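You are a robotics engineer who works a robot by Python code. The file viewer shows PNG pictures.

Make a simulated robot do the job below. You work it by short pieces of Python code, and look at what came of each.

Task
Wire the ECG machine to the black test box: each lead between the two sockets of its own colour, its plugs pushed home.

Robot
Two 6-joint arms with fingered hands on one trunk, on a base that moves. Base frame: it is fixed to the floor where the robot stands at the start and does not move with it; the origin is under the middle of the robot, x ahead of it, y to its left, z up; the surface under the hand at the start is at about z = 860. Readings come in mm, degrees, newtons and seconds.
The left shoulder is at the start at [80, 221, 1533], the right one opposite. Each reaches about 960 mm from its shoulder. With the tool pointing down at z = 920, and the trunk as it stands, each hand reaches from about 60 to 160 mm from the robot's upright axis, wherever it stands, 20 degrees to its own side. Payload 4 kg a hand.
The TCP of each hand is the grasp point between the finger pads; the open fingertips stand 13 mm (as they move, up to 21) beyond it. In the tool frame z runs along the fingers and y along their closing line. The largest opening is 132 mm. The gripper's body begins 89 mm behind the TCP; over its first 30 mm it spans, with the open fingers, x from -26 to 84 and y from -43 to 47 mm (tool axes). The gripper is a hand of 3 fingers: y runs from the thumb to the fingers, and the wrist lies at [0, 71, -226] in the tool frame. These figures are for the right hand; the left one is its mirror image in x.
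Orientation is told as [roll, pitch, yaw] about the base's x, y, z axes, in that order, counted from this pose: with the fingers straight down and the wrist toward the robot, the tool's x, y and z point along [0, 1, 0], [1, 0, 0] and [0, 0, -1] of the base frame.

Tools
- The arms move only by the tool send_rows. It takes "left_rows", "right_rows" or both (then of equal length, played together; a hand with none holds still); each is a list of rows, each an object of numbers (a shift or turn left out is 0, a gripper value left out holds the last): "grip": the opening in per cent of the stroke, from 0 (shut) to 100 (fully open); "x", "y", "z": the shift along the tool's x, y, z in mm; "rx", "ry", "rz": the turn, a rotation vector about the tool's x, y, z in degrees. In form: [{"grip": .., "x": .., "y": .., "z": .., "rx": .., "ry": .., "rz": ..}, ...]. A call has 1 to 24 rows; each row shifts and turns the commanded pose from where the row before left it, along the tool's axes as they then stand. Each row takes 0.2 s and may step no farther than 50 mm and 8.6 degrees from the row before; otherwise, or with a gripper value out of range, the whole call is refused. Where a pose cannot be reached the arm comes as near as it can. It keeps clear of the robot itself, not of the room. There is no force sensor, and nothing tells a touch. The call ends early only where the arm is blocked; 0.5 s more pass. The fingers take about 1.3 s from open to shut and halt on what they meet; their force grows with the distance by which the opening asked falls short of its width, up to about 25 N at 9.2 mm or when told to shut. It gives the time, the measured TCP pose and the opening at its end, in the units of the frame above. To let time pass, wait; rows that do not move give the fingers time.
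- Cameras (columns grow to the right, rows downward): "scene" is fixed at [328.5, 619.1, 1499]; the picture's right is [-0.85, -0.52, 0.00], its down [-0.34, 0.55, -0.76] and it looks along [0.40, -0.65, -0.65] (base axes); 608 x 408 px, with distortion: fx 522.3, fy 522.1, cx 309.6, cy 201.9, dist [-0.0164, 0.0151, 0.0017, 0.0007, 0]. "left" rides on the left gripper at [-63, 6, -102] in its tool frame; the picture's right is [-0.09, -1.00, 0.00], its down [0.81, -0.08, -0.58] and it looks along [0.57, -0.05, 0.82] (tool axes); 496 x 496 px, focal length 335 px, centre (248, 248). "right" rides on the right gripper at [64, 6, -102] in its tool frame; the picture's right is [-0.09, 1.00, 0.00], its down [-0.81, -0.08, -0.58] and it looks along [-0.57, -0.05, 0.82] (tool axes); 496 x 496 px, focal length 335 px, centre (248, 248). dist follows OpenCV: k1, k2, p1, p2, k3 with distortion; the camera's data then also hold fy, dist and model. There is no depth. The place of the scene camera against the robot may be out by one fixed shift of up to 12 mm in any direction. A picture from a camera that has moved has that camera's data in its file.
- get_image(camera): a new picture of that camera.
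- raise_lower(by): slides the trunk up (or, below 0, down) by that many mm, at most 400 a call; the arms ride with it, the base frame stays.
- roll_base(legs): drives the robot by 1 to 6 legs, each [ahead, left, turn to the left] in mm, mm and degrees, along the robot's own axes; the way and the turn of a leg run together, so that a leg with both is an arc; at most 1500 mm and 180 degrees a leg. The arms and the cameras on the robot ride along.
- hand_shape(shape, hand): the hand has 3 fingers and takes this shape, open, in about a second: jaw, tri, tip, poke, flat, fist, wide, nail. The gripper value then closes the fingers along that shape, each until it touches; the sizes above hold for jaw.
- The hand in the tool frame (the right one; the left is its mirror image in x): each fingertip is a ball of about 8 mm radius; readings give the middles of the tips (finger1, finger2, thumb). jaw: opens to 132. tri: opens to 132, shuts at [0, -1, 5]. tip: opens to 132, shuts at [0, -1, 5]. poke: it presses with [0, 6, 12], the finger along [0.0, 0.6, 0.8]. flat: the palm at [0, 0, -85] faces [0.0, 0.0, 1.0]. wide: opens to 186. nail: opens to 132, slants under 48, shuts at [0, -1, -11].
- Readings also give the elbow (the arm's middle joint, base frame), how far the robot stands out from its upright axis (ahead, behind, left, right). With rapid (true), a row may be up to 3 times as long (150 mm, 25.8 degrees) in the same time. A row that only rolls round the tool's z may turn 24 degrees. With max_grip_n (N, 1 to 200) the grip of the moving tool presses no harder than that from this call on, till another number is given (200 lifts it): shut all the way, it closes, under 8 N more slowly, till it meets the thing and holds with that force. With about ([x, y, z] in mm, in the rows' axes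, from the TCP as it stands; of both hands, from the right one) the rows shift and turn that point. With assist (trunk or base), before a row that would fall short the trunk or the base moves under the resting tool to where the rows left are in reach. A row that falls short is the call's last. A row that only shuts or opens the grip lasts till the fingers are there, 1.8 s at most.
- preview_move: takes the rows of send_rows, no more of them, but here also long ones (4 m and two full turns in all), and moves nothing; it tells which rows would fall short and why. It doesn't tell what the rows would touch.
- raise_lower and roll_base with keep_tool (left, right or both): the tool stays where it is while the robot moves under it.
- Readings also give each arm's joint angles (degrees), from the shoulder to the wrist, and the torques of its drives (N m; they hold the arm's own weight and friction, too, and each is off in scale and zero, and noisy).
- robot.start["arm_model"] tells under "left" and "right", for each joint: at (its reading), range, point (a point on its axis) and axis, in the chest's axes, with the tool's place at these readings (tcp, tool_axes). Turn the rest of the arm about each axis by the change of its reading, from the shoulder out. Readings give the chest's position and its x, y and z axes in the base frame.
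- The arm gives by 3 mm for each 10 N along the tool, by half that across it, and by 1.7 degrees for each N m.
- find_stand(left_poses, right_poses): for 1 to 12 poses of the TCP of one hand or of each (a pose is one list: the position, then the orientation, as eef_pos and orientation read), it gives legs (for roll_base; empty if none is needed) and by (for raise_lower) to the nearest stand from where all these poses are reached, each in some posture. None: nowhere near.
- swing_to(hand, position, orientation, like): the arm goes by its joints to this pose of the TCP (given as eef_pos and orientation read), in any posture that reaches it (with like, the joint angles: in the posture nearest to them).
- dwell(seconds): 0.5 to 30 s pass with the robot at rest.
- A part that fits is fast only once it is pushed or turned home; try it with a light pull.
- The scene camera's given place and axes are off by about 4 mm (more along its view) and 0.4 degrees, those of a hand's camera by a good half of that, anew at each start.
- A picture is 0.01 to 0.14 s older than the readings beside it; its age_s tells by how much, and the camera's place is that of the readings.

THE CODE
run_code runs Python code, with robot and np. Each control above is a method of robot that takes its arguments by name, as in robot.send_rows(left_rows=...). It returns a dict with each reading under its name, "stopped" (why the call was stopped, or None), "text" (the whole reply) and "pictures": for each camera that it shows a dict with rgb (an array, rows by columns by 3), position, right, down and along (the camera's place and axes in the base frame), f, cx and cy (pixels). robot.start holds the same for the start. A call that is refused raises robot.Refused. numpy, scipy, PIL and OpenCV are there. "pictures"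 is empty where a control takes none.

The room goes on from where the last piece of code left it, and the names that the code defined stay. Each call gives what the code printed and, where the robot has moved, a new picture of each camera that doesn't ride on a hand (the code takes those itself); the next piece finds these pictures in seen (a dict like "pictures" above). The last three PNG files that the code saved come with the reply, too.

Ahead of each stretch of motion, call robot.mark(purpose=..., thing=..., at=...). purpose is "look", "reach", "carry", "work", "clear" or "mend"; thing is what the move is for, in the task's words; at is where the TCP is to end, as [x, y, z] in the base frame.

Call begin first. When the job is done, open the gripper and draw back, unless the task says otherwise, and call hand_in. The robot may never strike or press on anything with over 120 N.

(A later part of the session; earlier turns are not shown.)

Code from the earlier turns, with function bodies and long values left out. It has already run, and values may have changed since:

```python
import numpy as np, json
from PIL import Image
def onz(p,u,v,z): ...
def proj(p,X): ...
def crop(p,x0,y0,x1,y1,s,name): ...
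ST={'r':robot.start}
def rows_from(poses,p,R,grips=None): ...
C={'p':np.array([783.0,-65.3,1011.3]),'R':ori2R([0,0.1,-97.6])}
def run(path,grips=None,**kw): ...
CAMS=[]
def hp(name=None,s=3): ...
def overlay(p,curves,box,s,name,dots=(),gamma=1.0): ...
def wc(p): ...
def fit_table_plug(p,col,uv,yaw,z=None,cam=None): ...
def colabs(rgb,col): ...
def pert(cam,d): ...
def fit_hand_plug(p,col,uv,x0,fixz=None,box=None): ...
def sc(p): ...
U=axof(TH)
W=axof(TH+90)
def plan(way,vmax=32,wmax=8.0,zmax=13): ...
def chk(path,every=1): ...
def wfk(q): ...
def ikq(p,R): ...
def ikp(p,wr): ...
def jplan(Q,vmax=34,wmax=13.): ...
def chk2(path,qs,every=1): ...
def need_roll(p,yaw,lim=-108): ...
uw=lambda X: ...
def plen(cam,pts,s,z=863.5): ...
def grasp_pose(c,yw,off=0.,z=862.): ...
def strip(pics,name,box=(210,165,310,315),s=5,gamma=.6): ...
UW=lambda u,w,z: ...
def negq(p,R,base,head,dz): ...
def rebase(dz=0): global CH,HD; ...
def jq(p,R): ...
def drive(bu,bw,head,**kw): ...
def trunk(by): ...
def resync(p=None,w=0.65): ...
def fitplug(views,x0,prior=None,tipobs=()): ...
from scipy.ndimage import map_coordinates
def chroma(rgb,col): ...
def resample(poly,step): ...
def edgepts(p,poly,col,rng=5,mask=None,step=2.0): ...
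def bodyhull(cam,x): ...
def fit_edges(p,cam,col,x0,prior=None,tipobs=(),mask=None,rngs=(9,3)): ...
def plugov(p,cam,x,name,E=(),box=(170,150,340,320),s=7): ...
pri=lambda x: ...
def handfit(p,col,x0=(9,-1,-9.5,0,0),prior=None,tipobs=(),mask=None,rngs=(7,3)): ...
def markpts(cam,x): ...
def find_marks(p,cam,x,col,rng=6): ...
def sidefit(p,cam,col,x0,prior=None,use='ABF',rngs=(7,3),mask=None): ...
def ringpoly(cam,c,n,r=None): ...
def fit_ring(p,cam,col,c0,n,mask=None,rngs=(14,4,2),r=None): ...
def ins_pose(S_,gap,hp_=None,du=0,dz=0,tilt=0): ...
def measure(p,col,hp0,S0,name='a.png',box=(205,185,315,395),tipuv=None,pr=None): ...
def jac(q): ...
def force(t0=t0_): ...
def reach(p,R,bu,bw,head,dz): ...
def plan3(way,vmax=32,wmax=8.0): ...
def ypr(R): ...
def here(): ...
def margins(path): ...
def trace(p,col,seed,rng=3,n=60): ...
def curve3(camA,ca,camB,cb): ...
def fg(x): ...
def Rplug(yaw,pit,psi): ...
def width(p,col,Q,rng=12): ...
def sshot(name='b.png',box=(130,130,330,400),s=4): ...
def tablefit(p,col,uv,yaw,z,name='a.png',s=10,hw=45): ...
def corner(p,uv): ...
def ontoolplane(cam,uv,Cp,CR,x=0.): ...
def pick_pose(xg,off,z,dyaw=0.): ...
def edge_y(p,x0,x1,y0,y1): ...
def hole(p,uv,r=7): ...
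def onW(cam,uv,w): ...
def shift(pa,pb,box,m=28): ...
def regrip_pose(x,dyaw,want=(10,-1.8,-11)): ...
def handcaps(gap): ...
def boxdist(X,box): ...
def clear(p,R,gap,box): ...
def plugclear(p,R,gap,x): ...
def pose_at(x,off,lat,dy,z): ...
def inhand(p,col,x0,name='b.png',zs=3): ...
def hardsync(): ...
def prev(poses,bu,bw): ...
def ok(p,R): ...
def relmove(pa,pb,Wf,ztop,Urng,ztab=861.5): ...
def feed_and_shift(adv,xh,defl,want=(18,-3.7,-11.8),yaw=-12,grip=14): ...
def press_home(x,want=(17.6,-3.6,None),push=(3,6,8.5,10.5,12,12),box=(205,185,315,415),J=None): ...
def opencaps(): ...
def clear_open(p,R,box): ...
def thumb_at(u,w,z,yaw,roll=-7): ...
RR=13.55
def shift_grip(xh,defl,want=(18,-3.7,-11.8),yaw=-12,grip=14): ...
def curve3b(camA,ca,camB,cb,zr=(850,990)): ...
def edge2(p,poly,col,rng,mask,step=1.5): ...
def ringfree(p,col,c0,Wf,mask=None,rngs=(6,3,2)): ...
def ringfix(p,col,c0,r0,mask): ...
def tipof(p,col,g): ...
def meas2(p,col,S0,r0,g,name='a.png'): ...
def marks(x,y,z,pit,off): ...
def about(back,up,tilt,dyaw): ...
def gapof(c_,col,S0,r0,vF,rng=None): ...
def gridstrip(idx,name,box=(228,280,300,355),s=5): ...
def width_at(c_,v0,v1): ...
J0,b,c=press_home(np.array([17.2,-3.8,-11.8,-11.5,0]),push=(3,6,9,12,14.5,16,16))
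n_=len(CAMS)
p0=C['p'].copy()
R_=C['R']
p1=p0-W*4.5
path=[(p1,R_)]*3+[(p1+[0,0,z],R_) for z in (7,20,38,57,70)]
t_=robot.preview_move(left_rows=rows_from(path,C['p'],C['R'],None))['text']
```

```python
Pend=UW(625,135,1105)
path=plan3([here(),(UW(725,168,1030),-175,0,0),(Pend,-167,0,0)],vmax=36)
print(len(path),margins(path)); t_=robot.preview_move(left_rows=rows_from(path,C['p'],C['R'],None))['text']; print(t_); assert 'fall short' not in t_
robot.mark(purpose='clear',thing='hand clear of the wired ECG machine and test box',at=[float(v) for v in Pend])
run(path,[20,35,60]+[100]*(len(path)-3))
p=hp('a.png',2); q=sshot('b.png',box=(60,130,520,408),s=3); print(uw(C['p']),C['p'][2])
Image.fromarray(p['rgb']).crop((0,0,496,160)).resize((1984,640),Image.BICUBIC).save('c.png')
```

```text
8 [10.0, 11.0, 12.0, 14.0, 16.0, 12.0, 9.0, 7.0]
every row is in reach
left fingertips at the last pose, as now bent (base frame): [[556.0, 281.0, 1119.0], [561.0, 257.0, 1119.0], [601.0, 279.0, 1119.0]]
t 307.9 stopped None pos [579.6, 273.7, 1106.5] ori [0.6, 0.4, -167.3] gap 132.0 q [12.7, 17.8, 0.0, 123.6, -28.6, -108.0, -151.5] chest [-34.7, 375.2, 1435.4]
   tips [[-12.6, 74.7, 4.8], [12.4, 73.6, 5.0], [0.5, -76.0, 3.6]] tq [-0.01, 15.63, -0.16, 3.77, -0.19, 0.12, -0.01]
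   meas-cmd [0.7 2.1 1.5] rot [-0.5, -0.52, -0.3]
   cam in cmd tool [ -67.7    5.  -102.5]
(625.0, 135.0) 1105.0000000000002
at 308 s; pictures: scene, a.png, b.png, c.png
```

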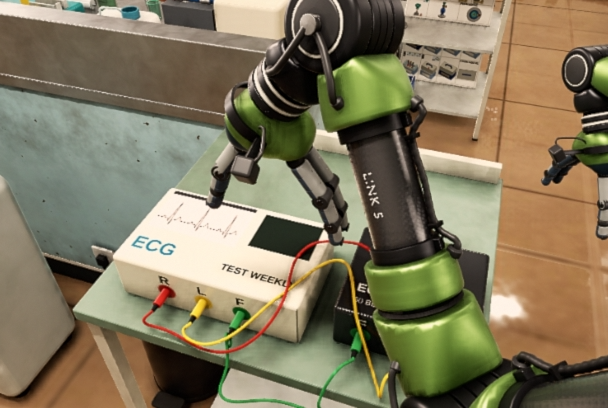

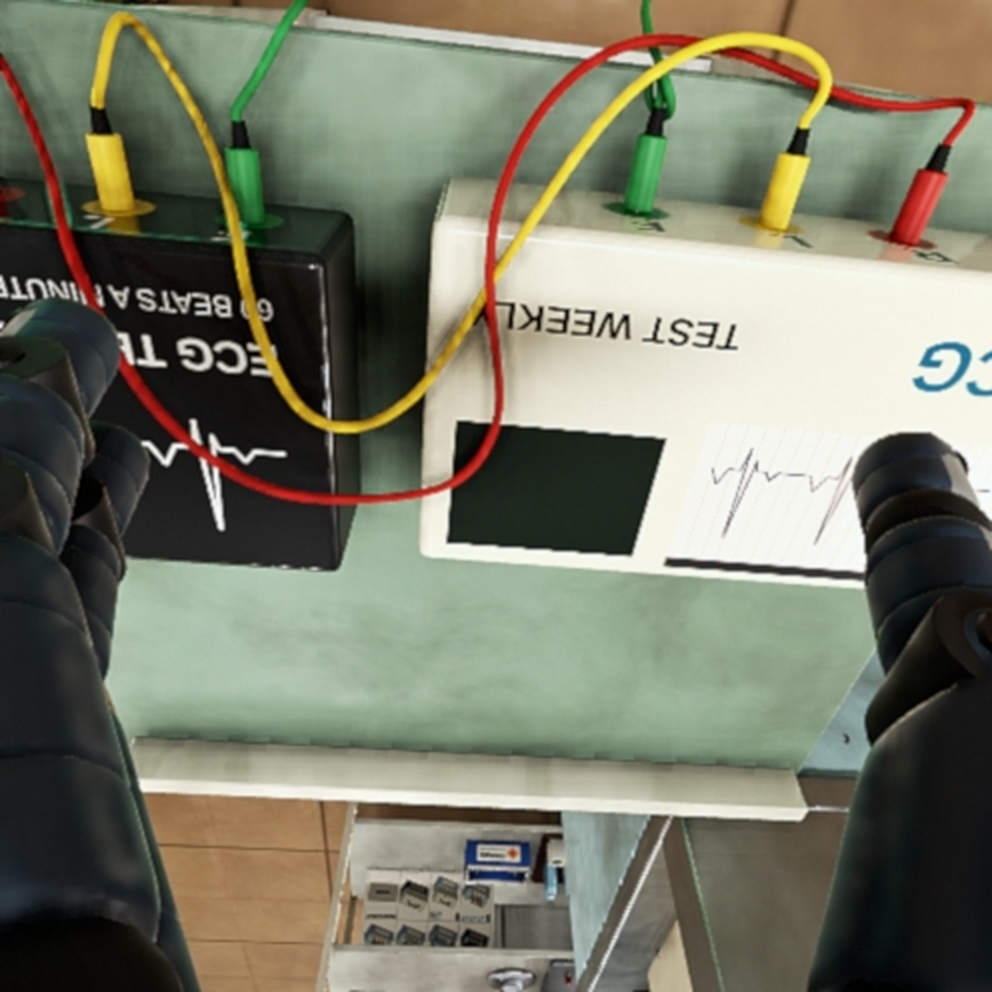

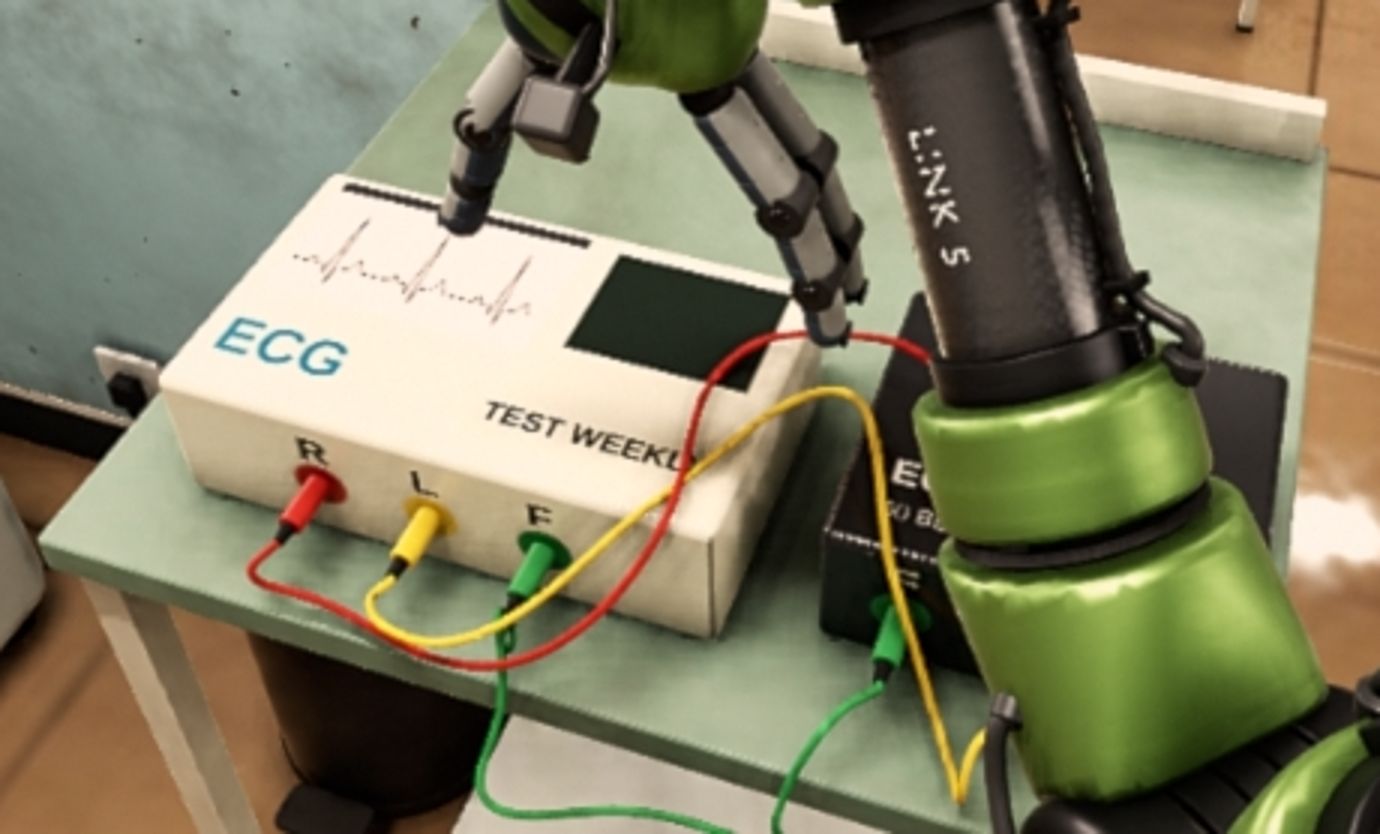

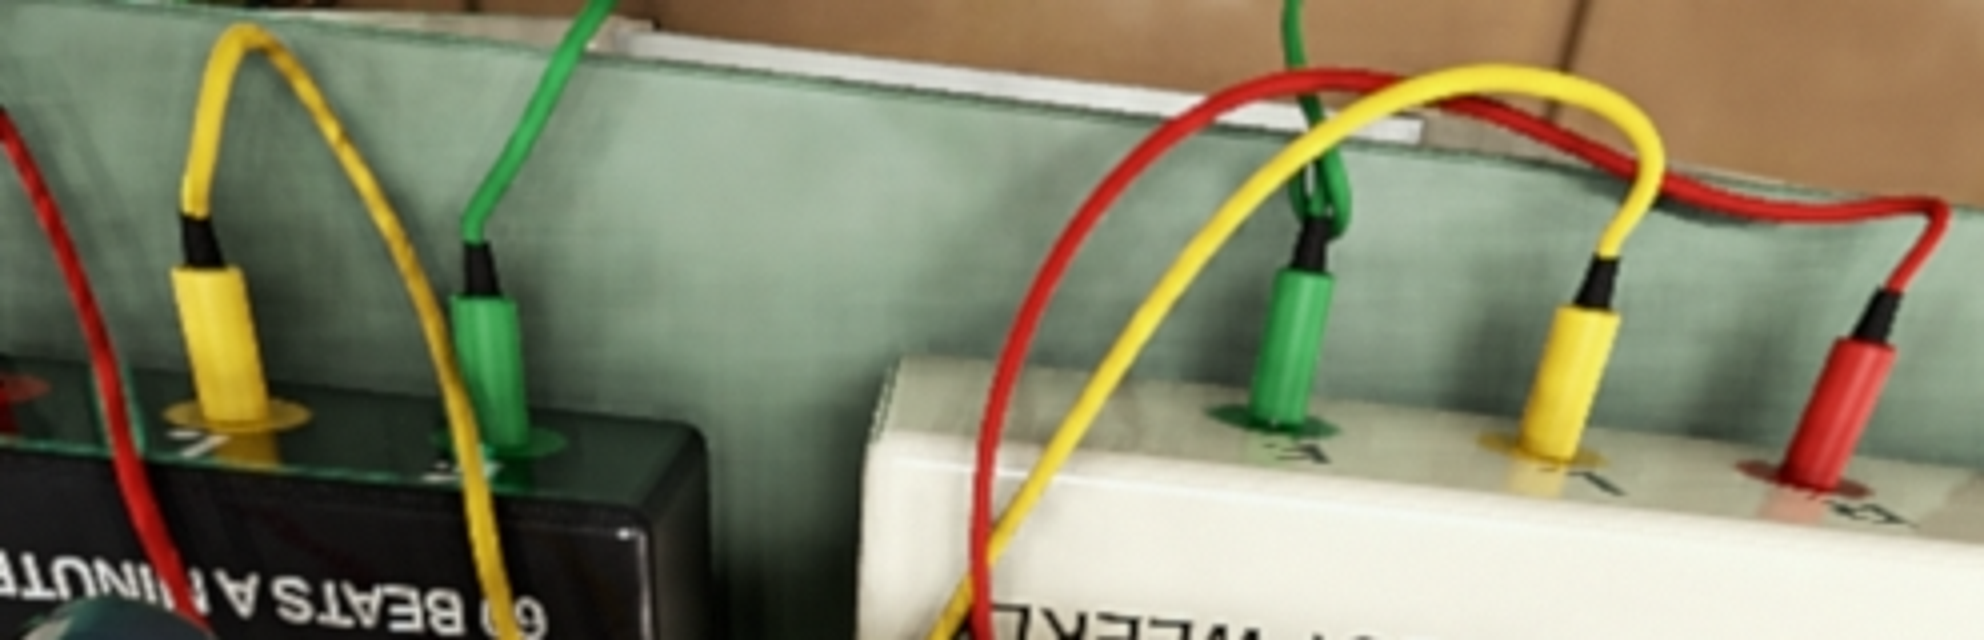

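```python
def protrusion(c_,col,S0,nm):
    cam=wc(c_); im=c_['rgb'].astype(float)
    # disc centre from its two side tips
    v=dict(r=im[...,0]-im[...,1],g=im[...,1]-im[...,0]*.5-im[...,2]*.5,y=(im[...,0]+im[...,1])/2-im[...,2])[col]
    best=None
    for du in np.arange(-6,6.1,.5):
        for dw in np.arange(-7,7.1,.25):
            c=S0+U*du+W*dw; a=np.r_[np.linspace(-1.0,1.0,15),np.linspace(np.pi-1.0,np.pi+1.0,15)]
            d=np.cos(a)[:,None]*U+np.sin(a)[:,None]*np.array([0,0,1.])
            i_=proj(cam,c+d*11.5); o_=proj(cam,c+d*17)
            s=(map_coordinates(v,[i_[:,1],i_[:,0]],order=1)-map_coordinates(v,[o_[:,1],o_[:,0]],order=1)); s=np.clip(s,-30,40).sum()
            if best is None or s>best[0]: best=(s,c)
    c=best[1]; t=np.arange(15,40,.1); uv=proj(cam,c+t[:,None]*W+[0,0,3.7]); pr=map_coordinates(im.max(-1),[uv[:,1],uv[:,0]],order=1)
    hi=np.median(pr[(t>21)&(t<25)]); lo=pr[t>28].min(); k=np.argmax((pr<(hi+lo)/2)&(t>24)); print(nm,'disc',uw(c),'collar starts at',round(t[k],1),'mm')
    return [ringpoly(cam,c,W),uv[[k]].repeat(2,0)+[[-6,0],[6,0]]]
cs=[]
for nm,col,S0 in (('tL','y',UW(465,122,901.8)),('tF','g',UW(520,122,901.8)),('eF','g',UW(686,140,902)),('eL','y',UW(746,140,902)),('eR','r',UW(806,140,902))): cs+=protrusion(p,col,S0,nm)
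overlay(p,cs,(20,40,490,140),4,'a.png',gamma=.7)
i127=[i for i,c_ in enumerate(CAMS) if abs(uw(c_['C'][0])[0]-464.1)<.3 and c_['C'][0][2]>1000][0]; cs=[]
for nm,col,S0 in (('tR','r',UW(410,122,901.8)),('tL','y',UW(465,122,901.8)),('tF','g',UW(520,122,901.8))): cs+=protrusion(CAMS[i127],col,S0,nm+' (t=274)')
overlay(CAMS[i127],cs,(120,110,370,220),6,'b.png',gamma=.6)
A=robot.start['pictures']['scene']['rgb']; B=q['rgb']
Image.fromarray(np.vstack([A[110:408,60:540],B[110:408,60:540]])).resize((1200,1490),Image.BICUBIC).save('c.png')
```

```text
tL disc (464.0, 119.0) collar starts at 27.9 mm
tF disc (519.0, 119.0) collar starts at 27.9 mm
eF disc (690.0, 142.2) collar starts at 24.1 mm
eL disc (742.5, 137.7) collar starts at 27.8 mm
eR disc (801.0, 137.2) collar starts at 27.6 mm
tR (t=274) disc (408.0, 121.7) collar starts at 26.6 mm
tL (t=274) disc (461.5, 120.5) collar starts at 28.3 mm
tF (t=274) disc (518.0, 121.2) collar starts at 27.0 mm
at 308 s; pictures: a.png, b.png, c.png
```

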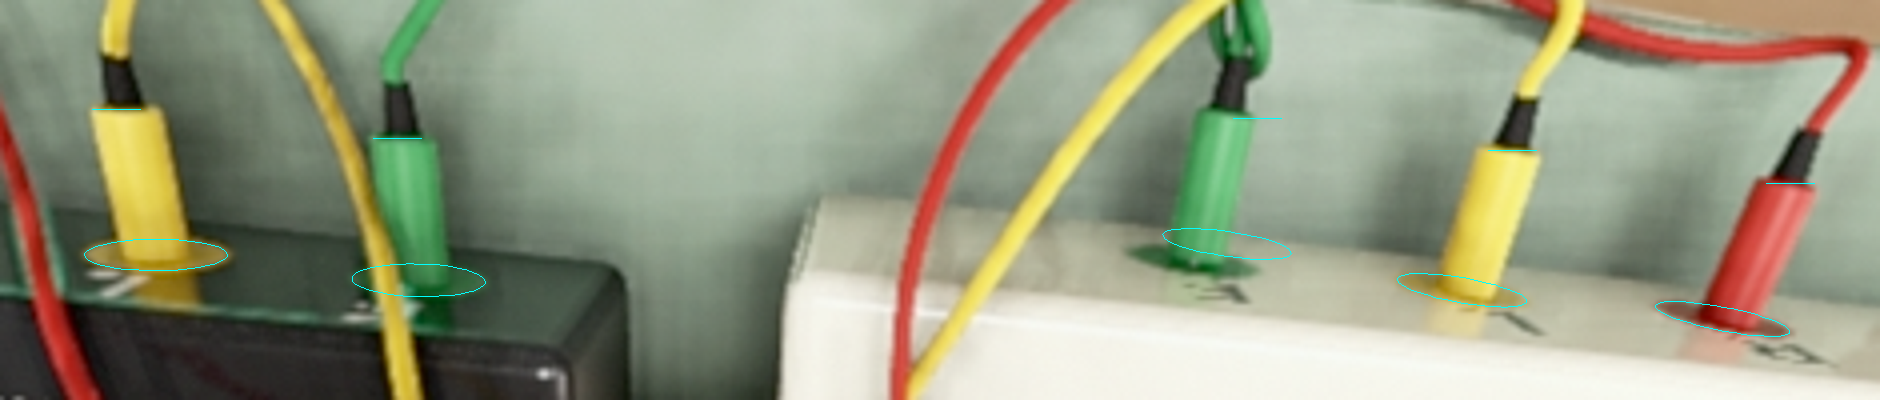

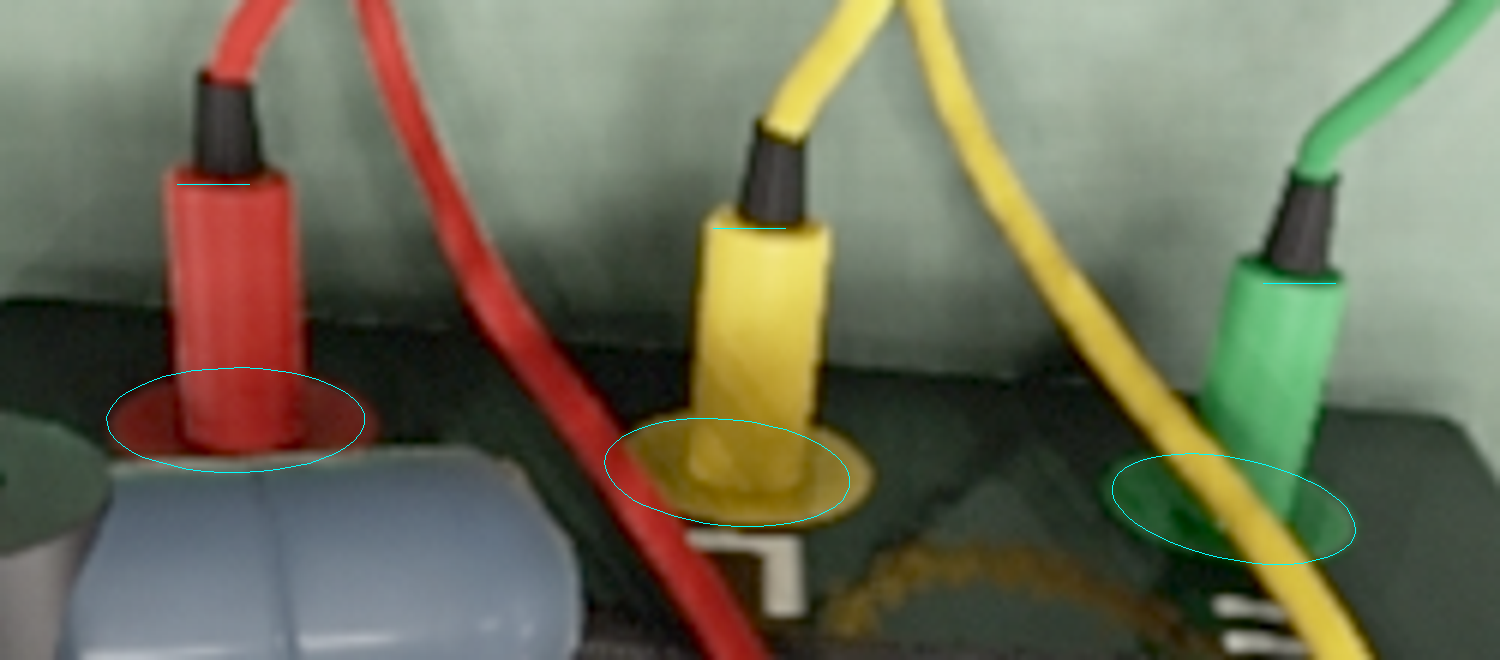

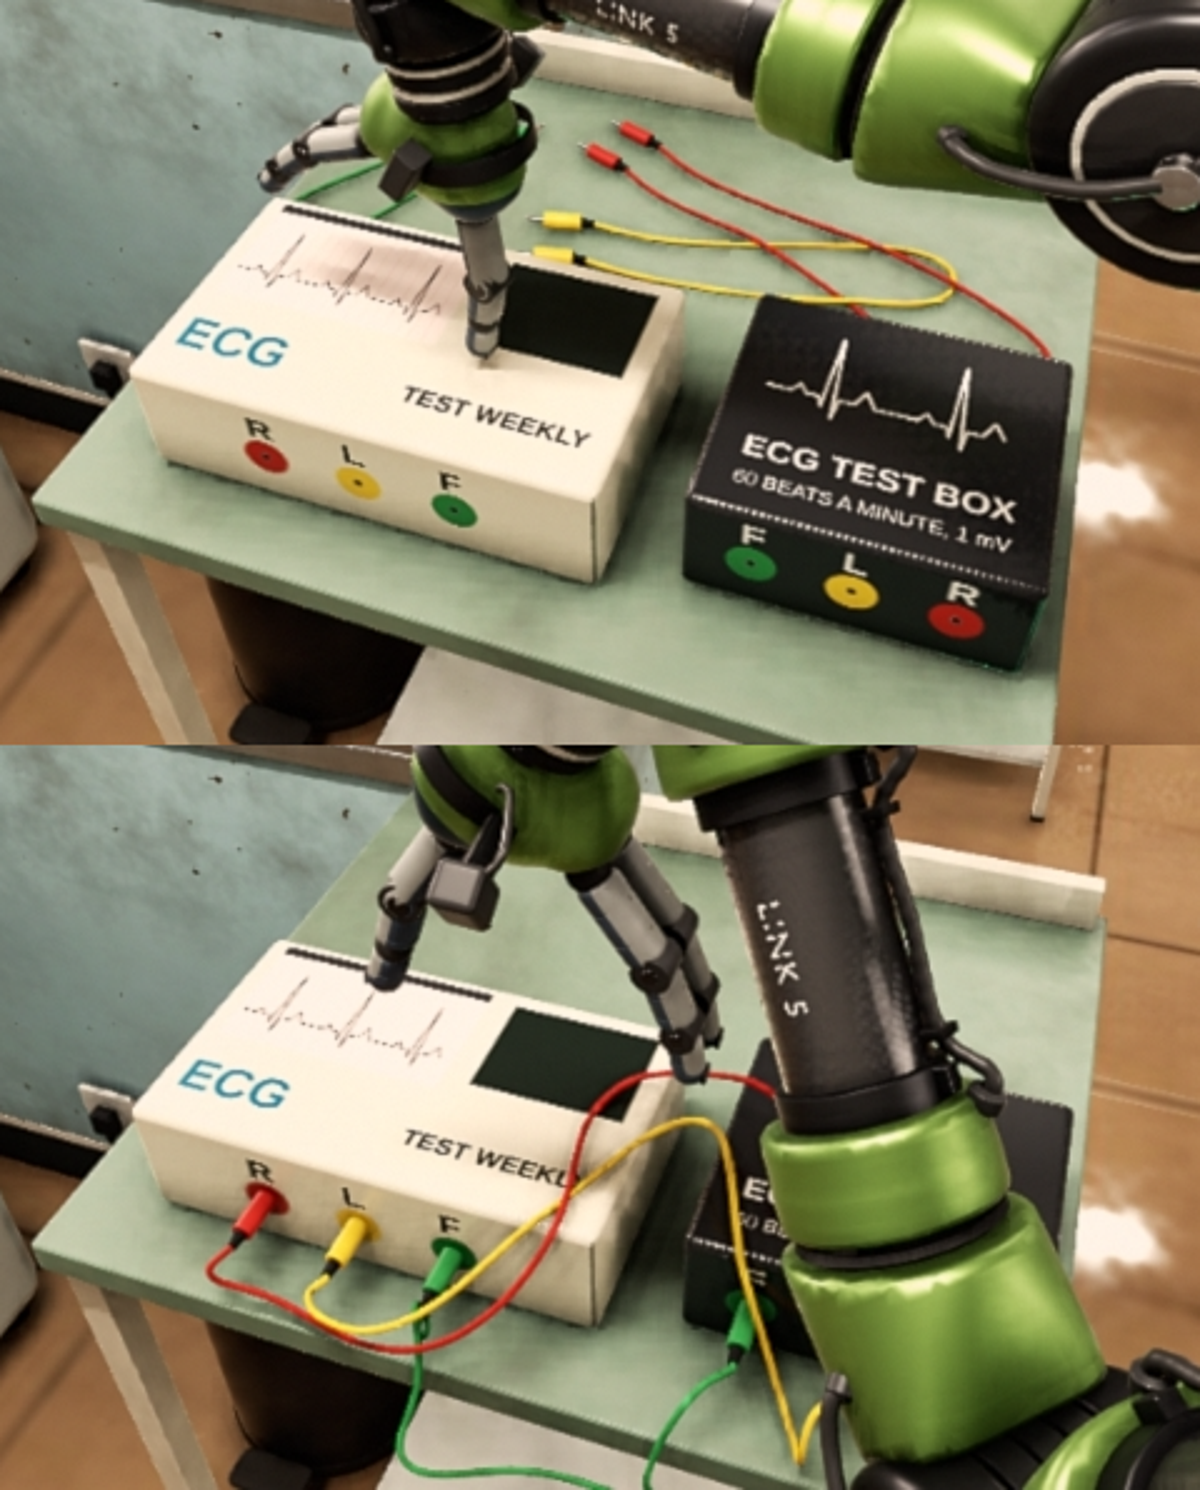

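```python
cam=wc(p); im=p['rgb'].astype(float)
def collar(cam,im,Uc,z=905.7):
    t=np.arange(155,175,.1); uv=proj(cam,np.array([UW(Uc,w,z) for w in t])); pr=map_coordinates(im.max(-1),[uv[:,1],uv[:,0]],order=1)
    hi=np.median(pr[:40]); lo=pr[60:].min(); k=np.argmax(pr<(hi+lo)/2); return round(t[k],2),uv[k]
for nm,uv in (('eF',(1231,108)),('eL',(1513,146)),('eR',(1792,178))):
    Uc=onz(cam,uv[0]/4+20-.5,uv[1]/4+40-.5,905.7)@U; print(nm,round(Uc,1),collar(cam,im,Uc))
for nm,a,b in (('eF',(1128,252),(1262,269)),('eL',(1400,282),(1533,300)),('eR',(1660,310),(1797,331))):
    print(nm,'disc',uw(np.mean([onz(cam,u/4+20-.5,v/4+40-.5,902) for u,v in (a,b)],0)))
crop(p,295,50,485,135,9,'a.png')
crop(CAMS[106],40,130,290,200,7,'b.png')
```

```text
eF 684.1 (np.float64(166.7), array([326.9,  68. ]))
eL 742.2 (np.float64(165.6), array([397.4,  77. ]))
eR 800.8 (np.float64(164.9), array([466.9,  85.3]))
eF disc (684.0, 138.4)
eL disc (743.6, 137.7)
eR disc (802.6, 137.0)
at 308 s; pictures: a.png, b.png
```

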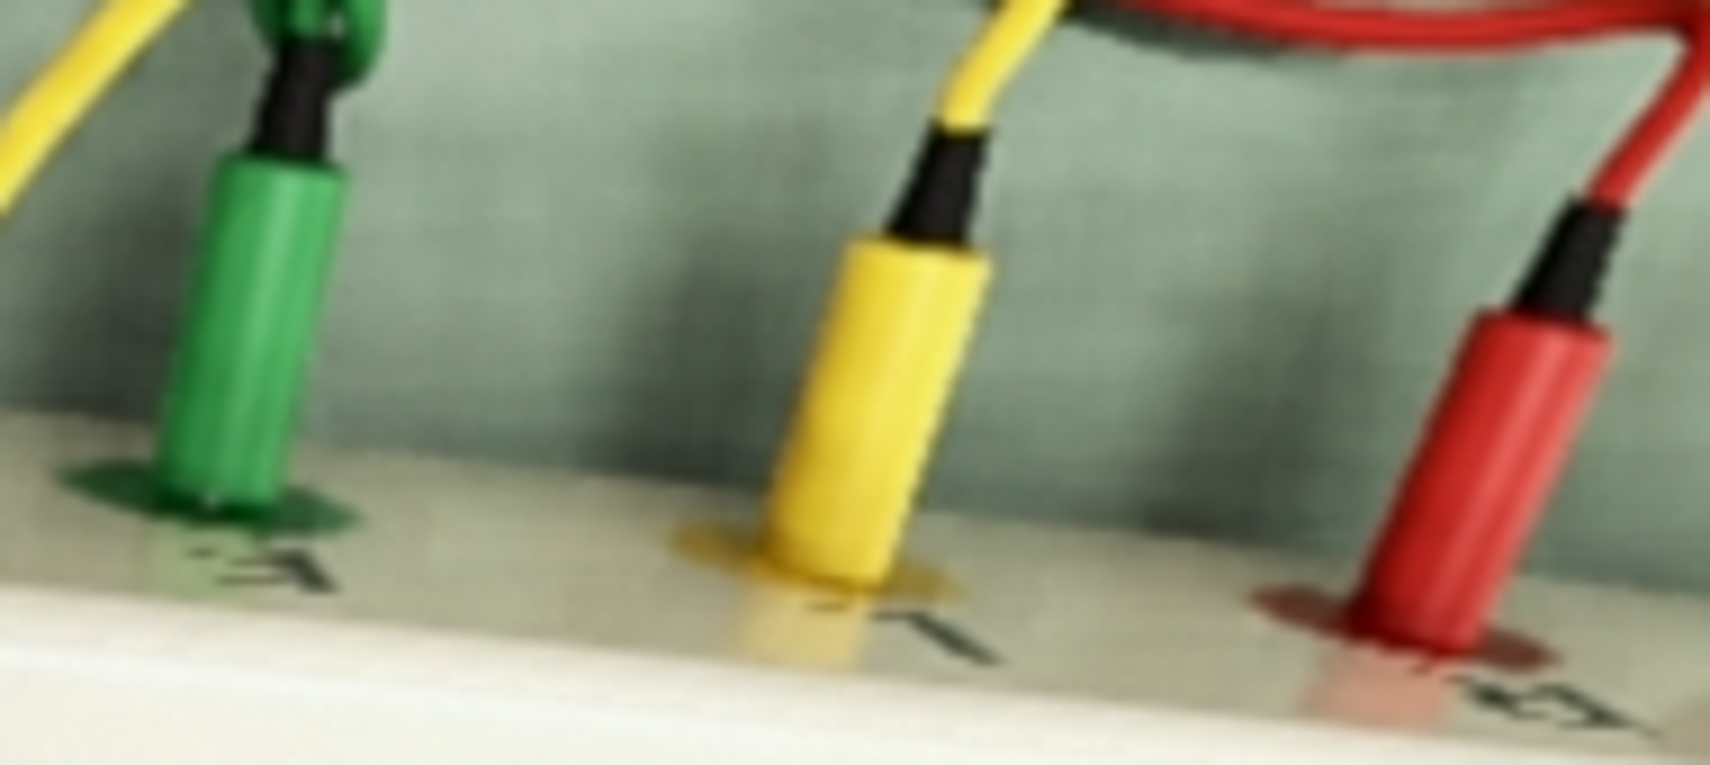

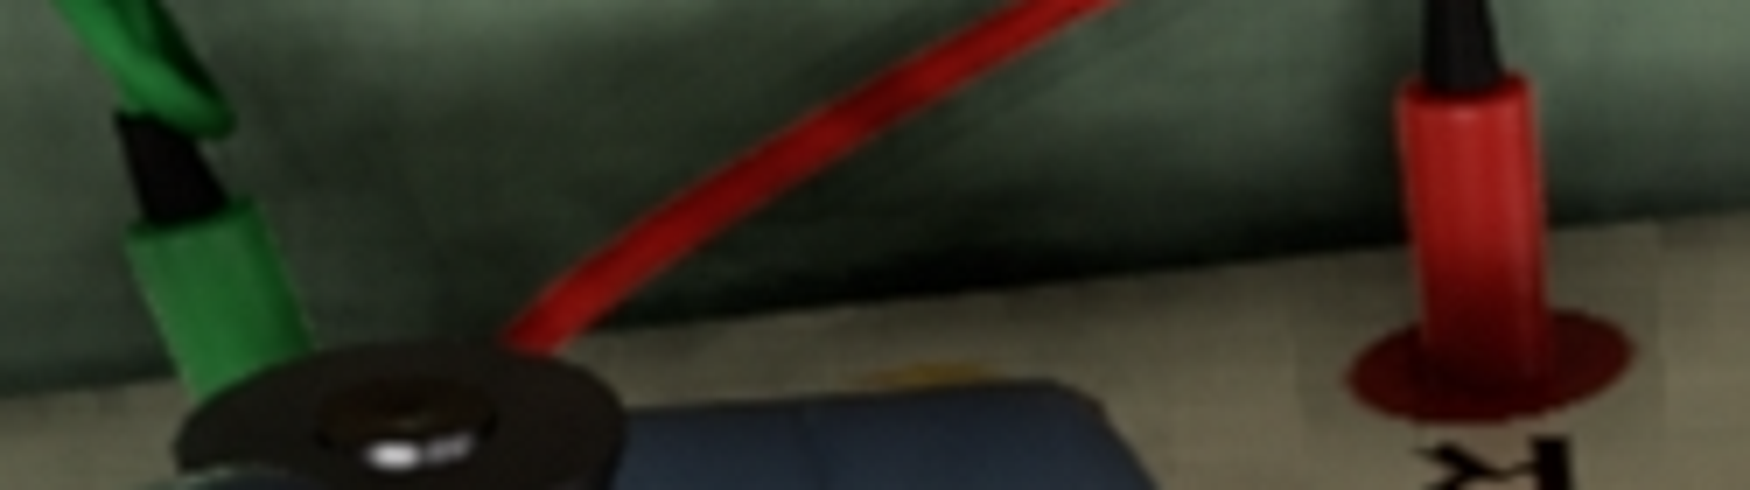

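```python
gridstrip([38,39,40,41,105],'a.png',box=(222,275,294,355))
for i in range(38,56): print(i,np.round(uw(CAMS[i]['C'][0])),round(CAMS[i]['C'][0][2]),np.round(ypr(CAMS[i]['C'][1])),np.round(proj(wc(CAMS[i]),UW(686,141,902))[0]), (CAMS[i]['tcp']-CAMS[i]['C'][0])@W)
for i in range(56,len(CAMS)):
    uv=proj(wc(CAMS[i]),UW(686,150,902))[0]
    if 10<uv[0]<486 and 10<uv[1]<486 and CAMS[i]['C'][0][2]>930: print(i,np.round(uw(CAMS[i]['C'][0])),round(CAMS[i]['C'][0][2]),np.round(uv))
```

```text
38 [684. 163.] 890 [-173.   -0.   -4.] [256. 298.] 4.790888020387292
39 [684. 158.] 890 [-173.   -0.   -4.] [256. 287.] 4.813824014109908
40 [684. 167.] 890 [-173.   -0.   -4.] [256. 308.] -3.26914711912866
41 [684. 170.] 890 [-173.   -0.   -4.] [256. 314.] -4.994394986526457
42 [700. 160.] 985 [-166.    0.    0.] [222. 179.] -0.2629914636551081
43 [815. -70.] 1010 [-129.    0.    0.] [  508. -1082.] -0.601338511295579
44 [788.  11.] 980 [-127.    0.   -5.] [ 318. -361.] 0.2976902012695848
45 [788.  11.] 953 [-127.    0.   -5.] [ 340. -481.] -1.8687650670472176
46 [755.  48.] 1072 [-130.    0.    0.] [ 270. -101.] 0.37827627167722666
47 [685. 123.] 948 [-132.    0.    0.] [278. 149.] -1.4691210394460477
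48 [759.  33.] 968 [-144.    0.    0.] [ 205. -270.] -0.13006470155241578
49 [752.  30.] 967 [-144.    0.    0.] [ 232. -268.] -2.2553859627167885
50 [673. 160.] 962 [-148.    0.    0.] [257. 206.] 0.4890797955340815
51 [673. 160.] 964 [-148.    0.    0.] [257. 204.] -0.06543340590623291
52 [673. 160.] 970 [-148.    0.    0.] [257. 199.] -1.0770032087292711
53 [707.  53.] 958 [-136.    0.    0.] [351. -62.] 0.5854376785919029
54 [706.  58.] 938 [-133.    0.    0.] [372. -45.] 0.16588935729966103
55 [517. 171.] 890 [-169.    0.   -2.] [677. 334.] -0.5671218623433973
96 [805. 198.] 1000 [ 73. 202.]
106 [807. 169.] 1013 [ 76. 184.]
113 [528. 176.] 1065 [443. 156.]
145 [746. 171.] 956 [143. 219.]
146 [625. 135.] 1105 [324.  90.]
at 308 s; pictures: a.png
```

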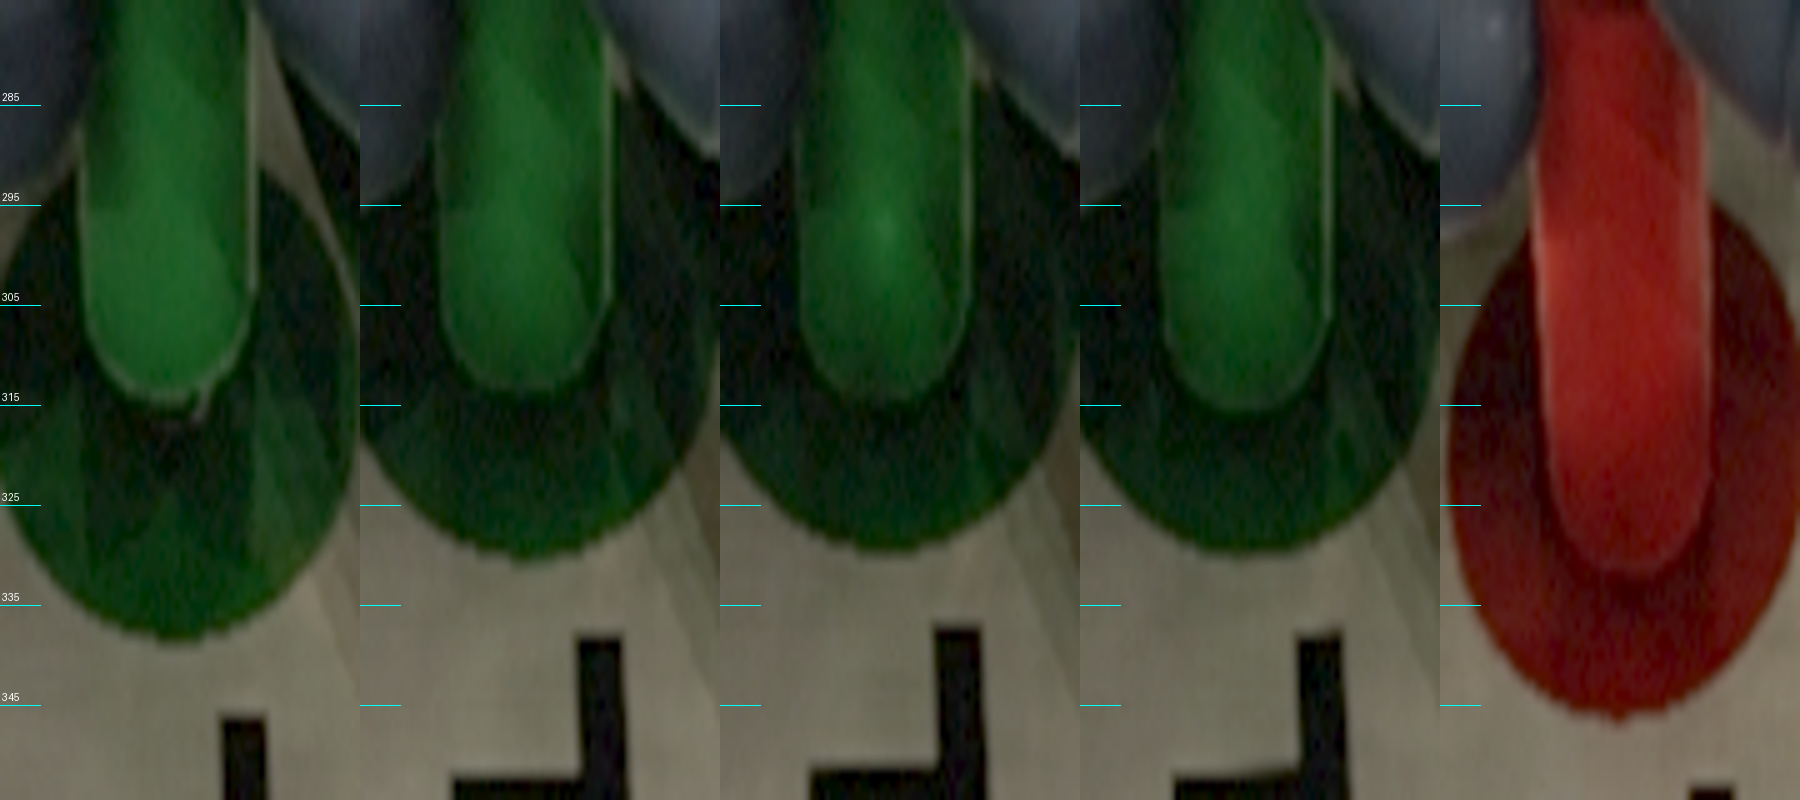

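```python
crop(CAMS[47],215,100,355,215,8,'a.png')
Image.fromarray(seen['scene']['rgb']).crop((330,300,500,408)).resize((1020,648),Image.BICUBIC).save('b.png')
crop(CAMS[113],400,120,480,190,10,'c.png')
print(ST['r']['text'])
```

```text
t: 307.9
left_eef_pos: [579.6, 273.7, 1106.5]
left_orientation: [0.6, 0.4, -167.3]
left_finger_gap: 132.0
left_shape: nail
left_fingertips: [[-12.6, 74.7, 4.8], [12.4, 73.6, 5.0], [0.5, -76.0, 3.6]]
left_joint angles: [12.7, 17.8, 0.0, 123.6, -28.6, -108.0, -151.5]
left_joint torques: [-0.01, 15.63, -0.16, 3.77, -0.19, 0.12, -0.01]
left_elbow: [303.2, 394.8, 1091.7]
right_eef_pos: [284.6, -221.1, 887.7]
right_orientation: [0.1, 0.2, -45.6]
right_finger_gap: 131.7
right_shape: jaw
right_fingertips: [[11.8, 74.0, 5.2], [-12.9, 74.2, 5.3], [0.4, -75.1, 4.5]]
right_joint angles: [-2.7, 52.8, 0.0, 22.7, 1.9, -115.4, 2.9]
right_joint torques: [0.56, 21.49, 1.68, 6.75, 0.16, -0.5, -0.02]
right_elbow: [95.1, -52.1, 1238.6]
left joints allow a turn about the tool's z of: [30.0, -20.0]
trunk travel left (down, up): [-688.0, 152.0]
robot x, y, heading: [-42.8, 376.2, -45.4]
stands out: [782.0, 290.0, 446.0, 295.0]
chest position: [-34.7, 375.2, 1435.4]
chest axes: [[0.7012, -0.713, -0.0033], [0.713, 0.7012, -0.0005], [0.0027, -0.002, 1.0]]
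at 308 s; pictures: a.png, b.png, c.png
```

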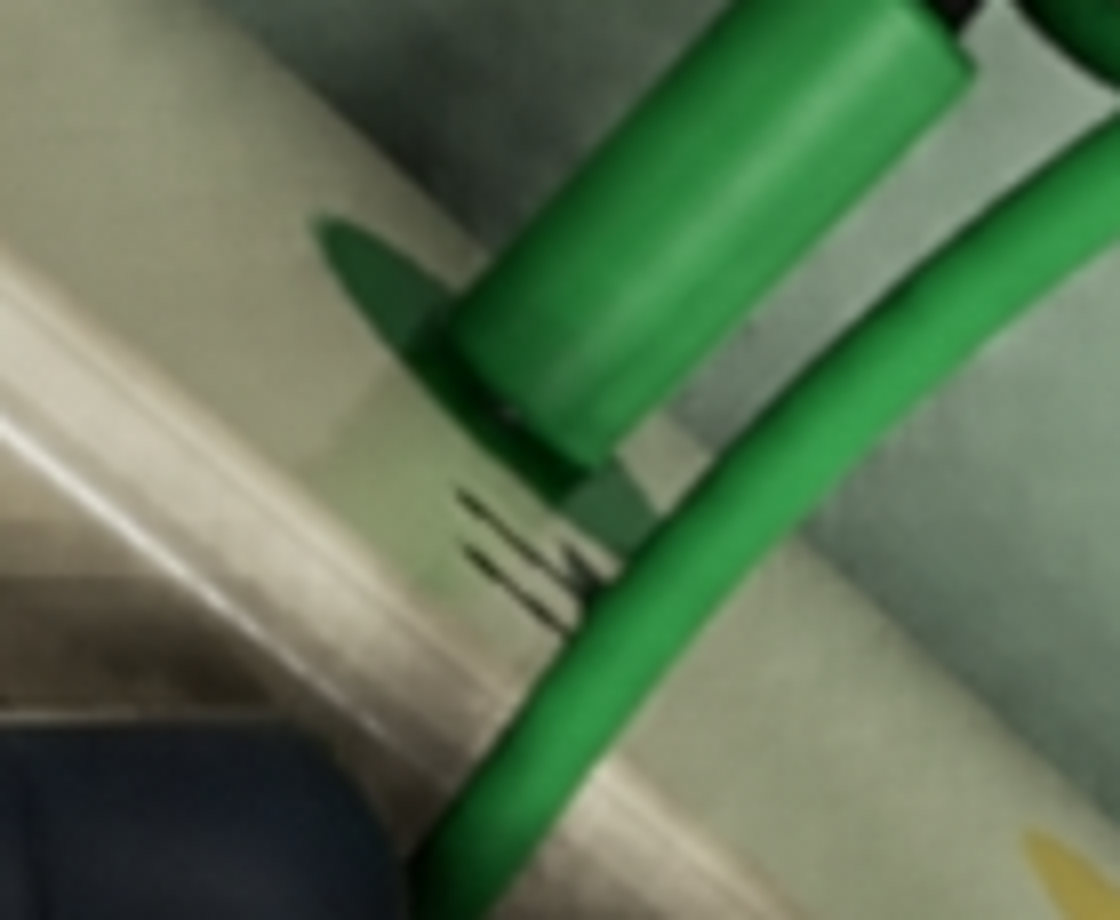

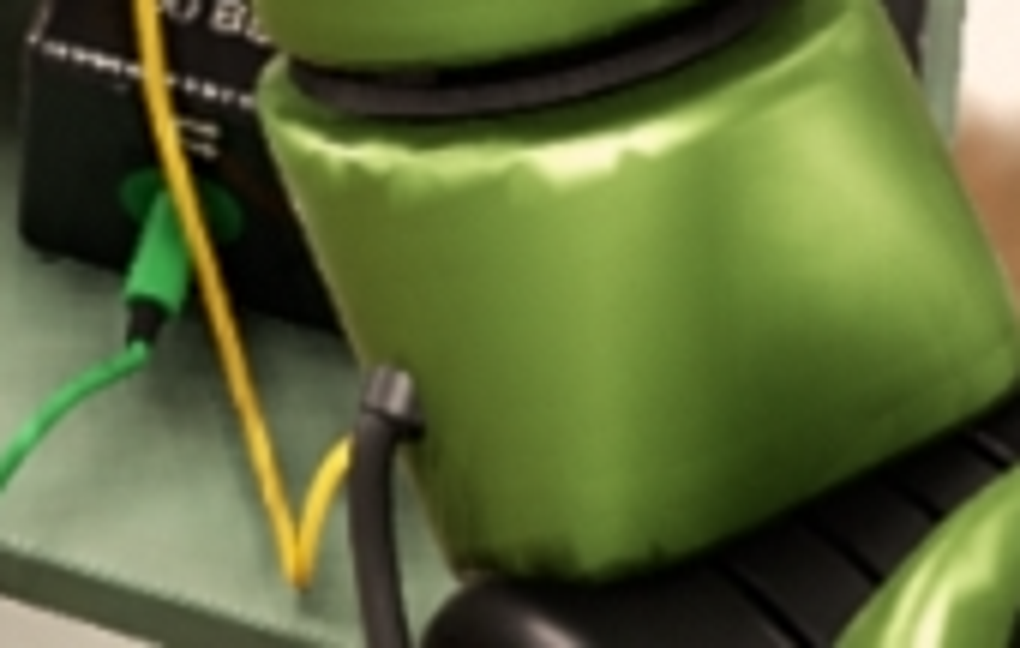

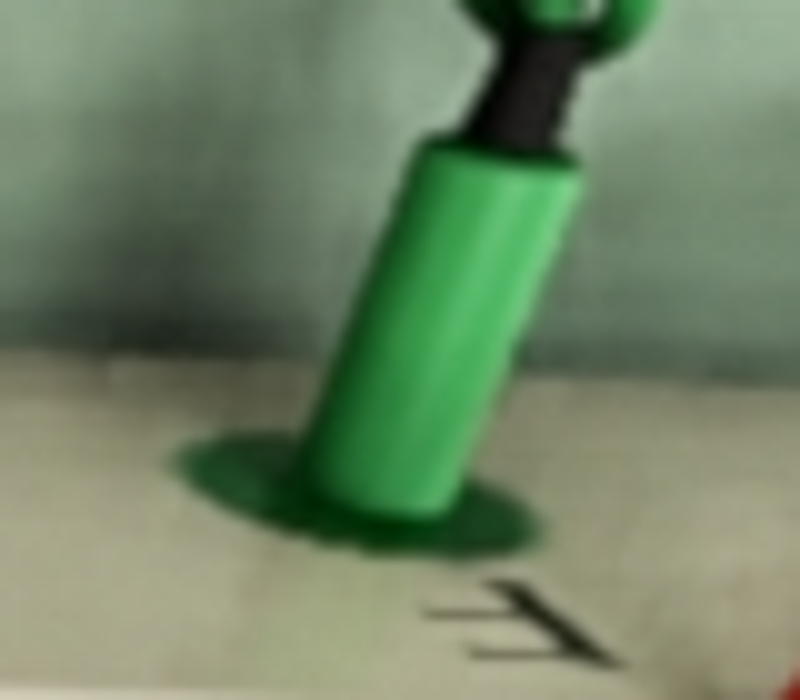

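```python
def edge_v(c_,col,u,v0,v1,bright=True):
    im=c_['rgb'].astype(float); s=im[...,0] if col in 'ry' else im[...,1]
    t=np.arange(v0,v1,.1); pr=np.mean([map_coordinates(s,[t,np.full_like(t,u+o)],order=1) for o in (-1.5,0,1.5)],0)
    g=pr[:-14]-pr[14:]; return t[7+g.argmax()]
def gap2(i,col,S0,vF,r0):
    c_=CAMS[i]; cam=wc(c_); uv=proj(cam,S0)[0]
    c=ringfix(c_,col,S0,r0,lambda q_:q_[1]>uv[1]-6); u=proj(cam,c+[0,0,6])[0][0]
    v=edge_v(c_,col,u,vF-4,vF+4); vr=proj(cam,c+[0,0,r0])[0][1]
    gs=np.linspace(-3,16,191); vv=proj(cam,c+gs[:,None]*W+[0,0,6])[:,1]
    print(i,col,'front',round(v,1),'rim',round(vr,1),'gap',round(float(np.interp(-v,-vv,gs)),2),'ring',uw(c),round(c[2],1))
def S_from(i,uv,z=901.5): return onz(wc(CAMS[i]),*uv,z)
for i,col,uv,vF in ((39,'g',(255,305),314),(40,'g',(255,305),315),(41,'g',(255,305),315.7),(104,'r',(257,320),331.6),(105,'r',(259,320),332),(142,'y',(258,323),334),(144,'y',(262,323),334.5),
                    (69,'g',(257,322),332.7),(70,'g',(258,322),332.7),(85,'r',(257,318),328.7),(86,'r',(257,318),328.3),(124,'y',(259,319),330),(126,'y',(259,319),331)):
    try: gap2(i,col,S_from(i,uv),vF,13.55)
    except Exception as e: print(i,e)
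c_=CAMS[47]; cam=wc(c_); c0=onz(cam,276,149,902); c,r,E=ringfree(c_,'g',c0,c0@W,lambda q_:q_[0]<266 or q_[0]>288,rngs=(4,2,2)); print(uw(c),c[2],r)
overlay(c_,[ringpoly(cam,c,W,r)]+[ringpoly(cam,c+W*g_,W,6) for g_ in (0,2)]+[ringpoly(cam,c+W*28,W,6)],(240,90,350,190),10,'a.png',gamma=.6)
```

```text
39 matmul: Input operand 1 has a mismatch in its core dimension 0, with gufunc signature (n?,k),(k,m?)->(n?,m?) (size 3 is different from 0)
40 matmul: Input operand 1 has a mismatch in its core dimension 0, with gufunc signature (n?,k),(k,m?)->(n?,m?) (size 3 is different from 0)
41 matmul: Input operand 1 has a mismatch in its core dimension 0, with gufunc signature (n?,k),(k,m?)->(n?,m?) (size 3 is different from 0)
104 r front 331.7 rim 346.2 gap -1.66 ring (805.7, 134.5) 903.4
105 r front 332.3 rim 346.4 gap -1.96 ring (806.7, 145.1) 904.0
142 y front 333.7 rim 349.2 gap -1.31 ring (745.1, 132.7) 902.6
144 y front 334.7 rim 349.2 gap -1.73 ring (746.3, 146.3) 901.5
69 g front 332.7 rim 347.7 gap -1.32 ring (521.8, 120.5) 904.6
70 g front 332.7 rim 347.7 gap -1.21 ring (521.8, 128.0) 903.9
85 r front 328.7 rim 344.7 gap -0.6 ring (410.7, 114.9) 902.9
86 r front 328.3 rim 344.2 gap -0.55 ring (410.8, 125.4) 901.9
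124 y front 329.7 rim 345.1 gap -1.0 ring (463.6, 112.9) 903.7
126 y front 330.7 rim 345.9 gap -1.01 ring (463.4, 125.8) 902.6
(686.1, 140.3) 899.8757002190152 13.195414990340085
at 308 s; pictures: a.png
```

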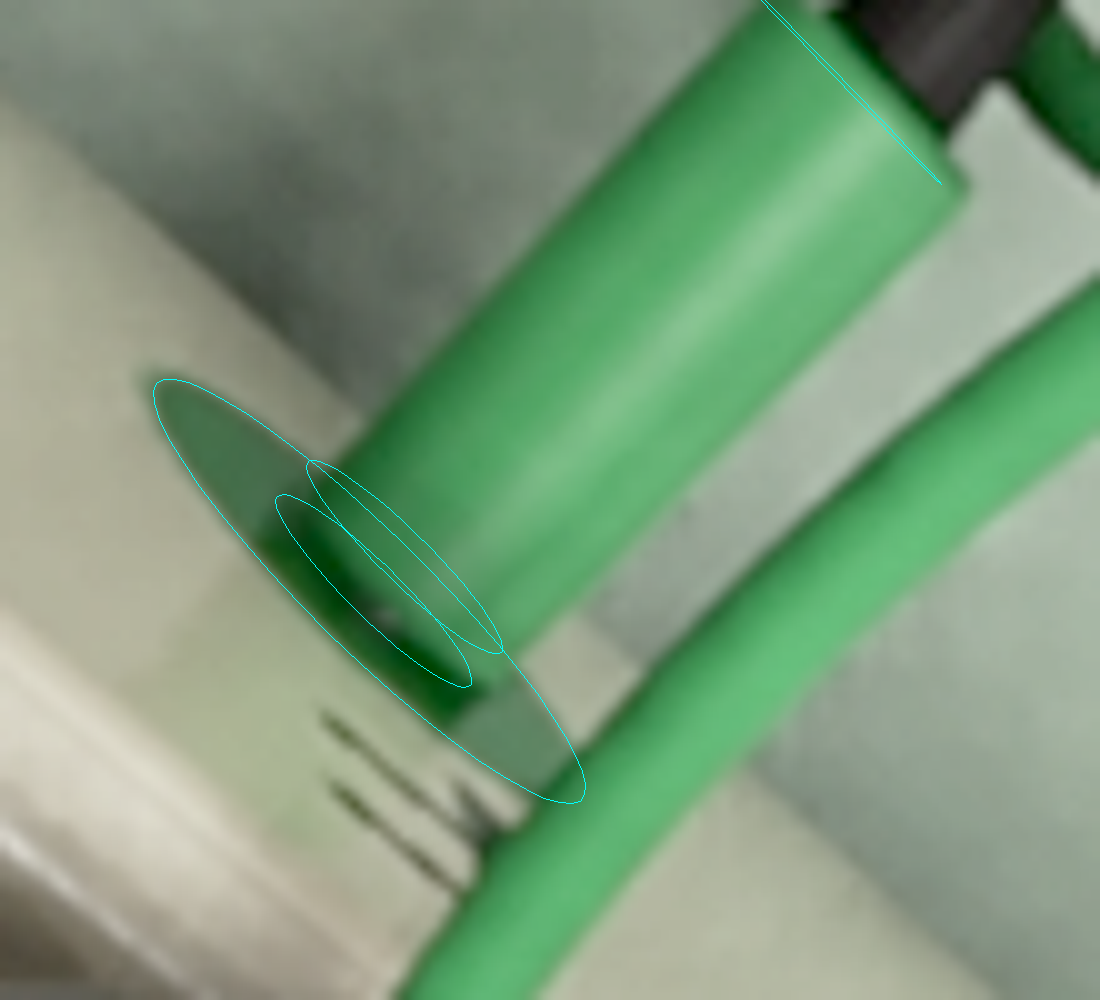

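```python
def gap3(i,col,uv0,vF):
    c_=CAMS[i]; cam=wc(c_); S0=S_from(i,uv0,900.3)
    c,e,E=fit_ring(c_,cam,col,S0,W,mask=lambda q_:q_[1]>uv0[1]-4,rngs=(6,3,2)); u=proj(cam,c+[0,0,6])[0][0]
    v=edge_v(c_,col,u,vF-4,vF+4); vr=proj(cam,c+[0,0,RR])[0][1]
    gs=np.linspace(-3,16,191); vv=proj(cam,c+gs[:,None]*W+[0,0,6])[:,1]
    print(i,col,'front',round(v,1),'rim',round(vr,1),'gap',round(float(np.interp(-v,-vv,gs)),2),'ring',uw(c),round(c[2],1),len(E),round(e,2))
for a in ((39,'g',(255,305),314),(40,'g',(255,305),315),(41,'g',(255,305),315.7),(104,'r',(257,320),331.6),(105,'r',(259,320),332),(142,'y',(258,323),334),(144,'y',(262,323),334.5)):
    try: gap3(*a)
    except Exception as e: print(a[0],e)
# collars against one straight face line, in pictures that show several plugs
for i in (106,145,146):
    c_=CAMS[i]; cam=wc(c_); im=c_['rgb'].astype(float); print(i,[ (Uc,np.round(proj(cam,UW(Uc,169,905.7))[0],1).tolist()) for Uc in (686,746,806)])
crop(CAMS[145],110,135,410,250,6,'a.png'); crop(CAMS[87],0,100,300,230,6,'b.png')
```

```text
39 g front 313.7 rim 330.8 gap 0.32 ring (685.6, 135.7) 904.0 48 0.09
40 g front 314.3 rim 330.0 gap -0.33 ring (685.4, 146.2) 904.7 50 0.09
41 g front 315.7 rim 330.6 gap -0.66 ring (685.6, 148.2) 903.9 50 0.07
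104 r front 331.7 rim 346.4 gap -1.56 ring (805.7, 134.1) 903.1 54 0.11
105 r front 332.3 rim 346.6 gap -1.7 ring (806.5, 142.9) 902.3 54 0.09
142 y front 333.7 rim 349.3 gap -1.19 ring (745.0, 131.8) 901.8 53 0.14
144 y front 334.7 rim 349.3 gap -1.57 ring (746.2, 144.6) 900.3 54 0.11
106 [(686, [61.8, 158.7]), (746, [153.1, 147.8]), (806, [248.1, 136.5])]
145 [(686, [129.3, 189.8]), (746, [250.7, 176.3]), (806, [378.5, 162.2])]
146 [(686, [329.9, 65.0]), (746, [403.6, 72.8]), (806, [475.5, 80.5])]
at 308 s; pictures: a.png, b.png
```

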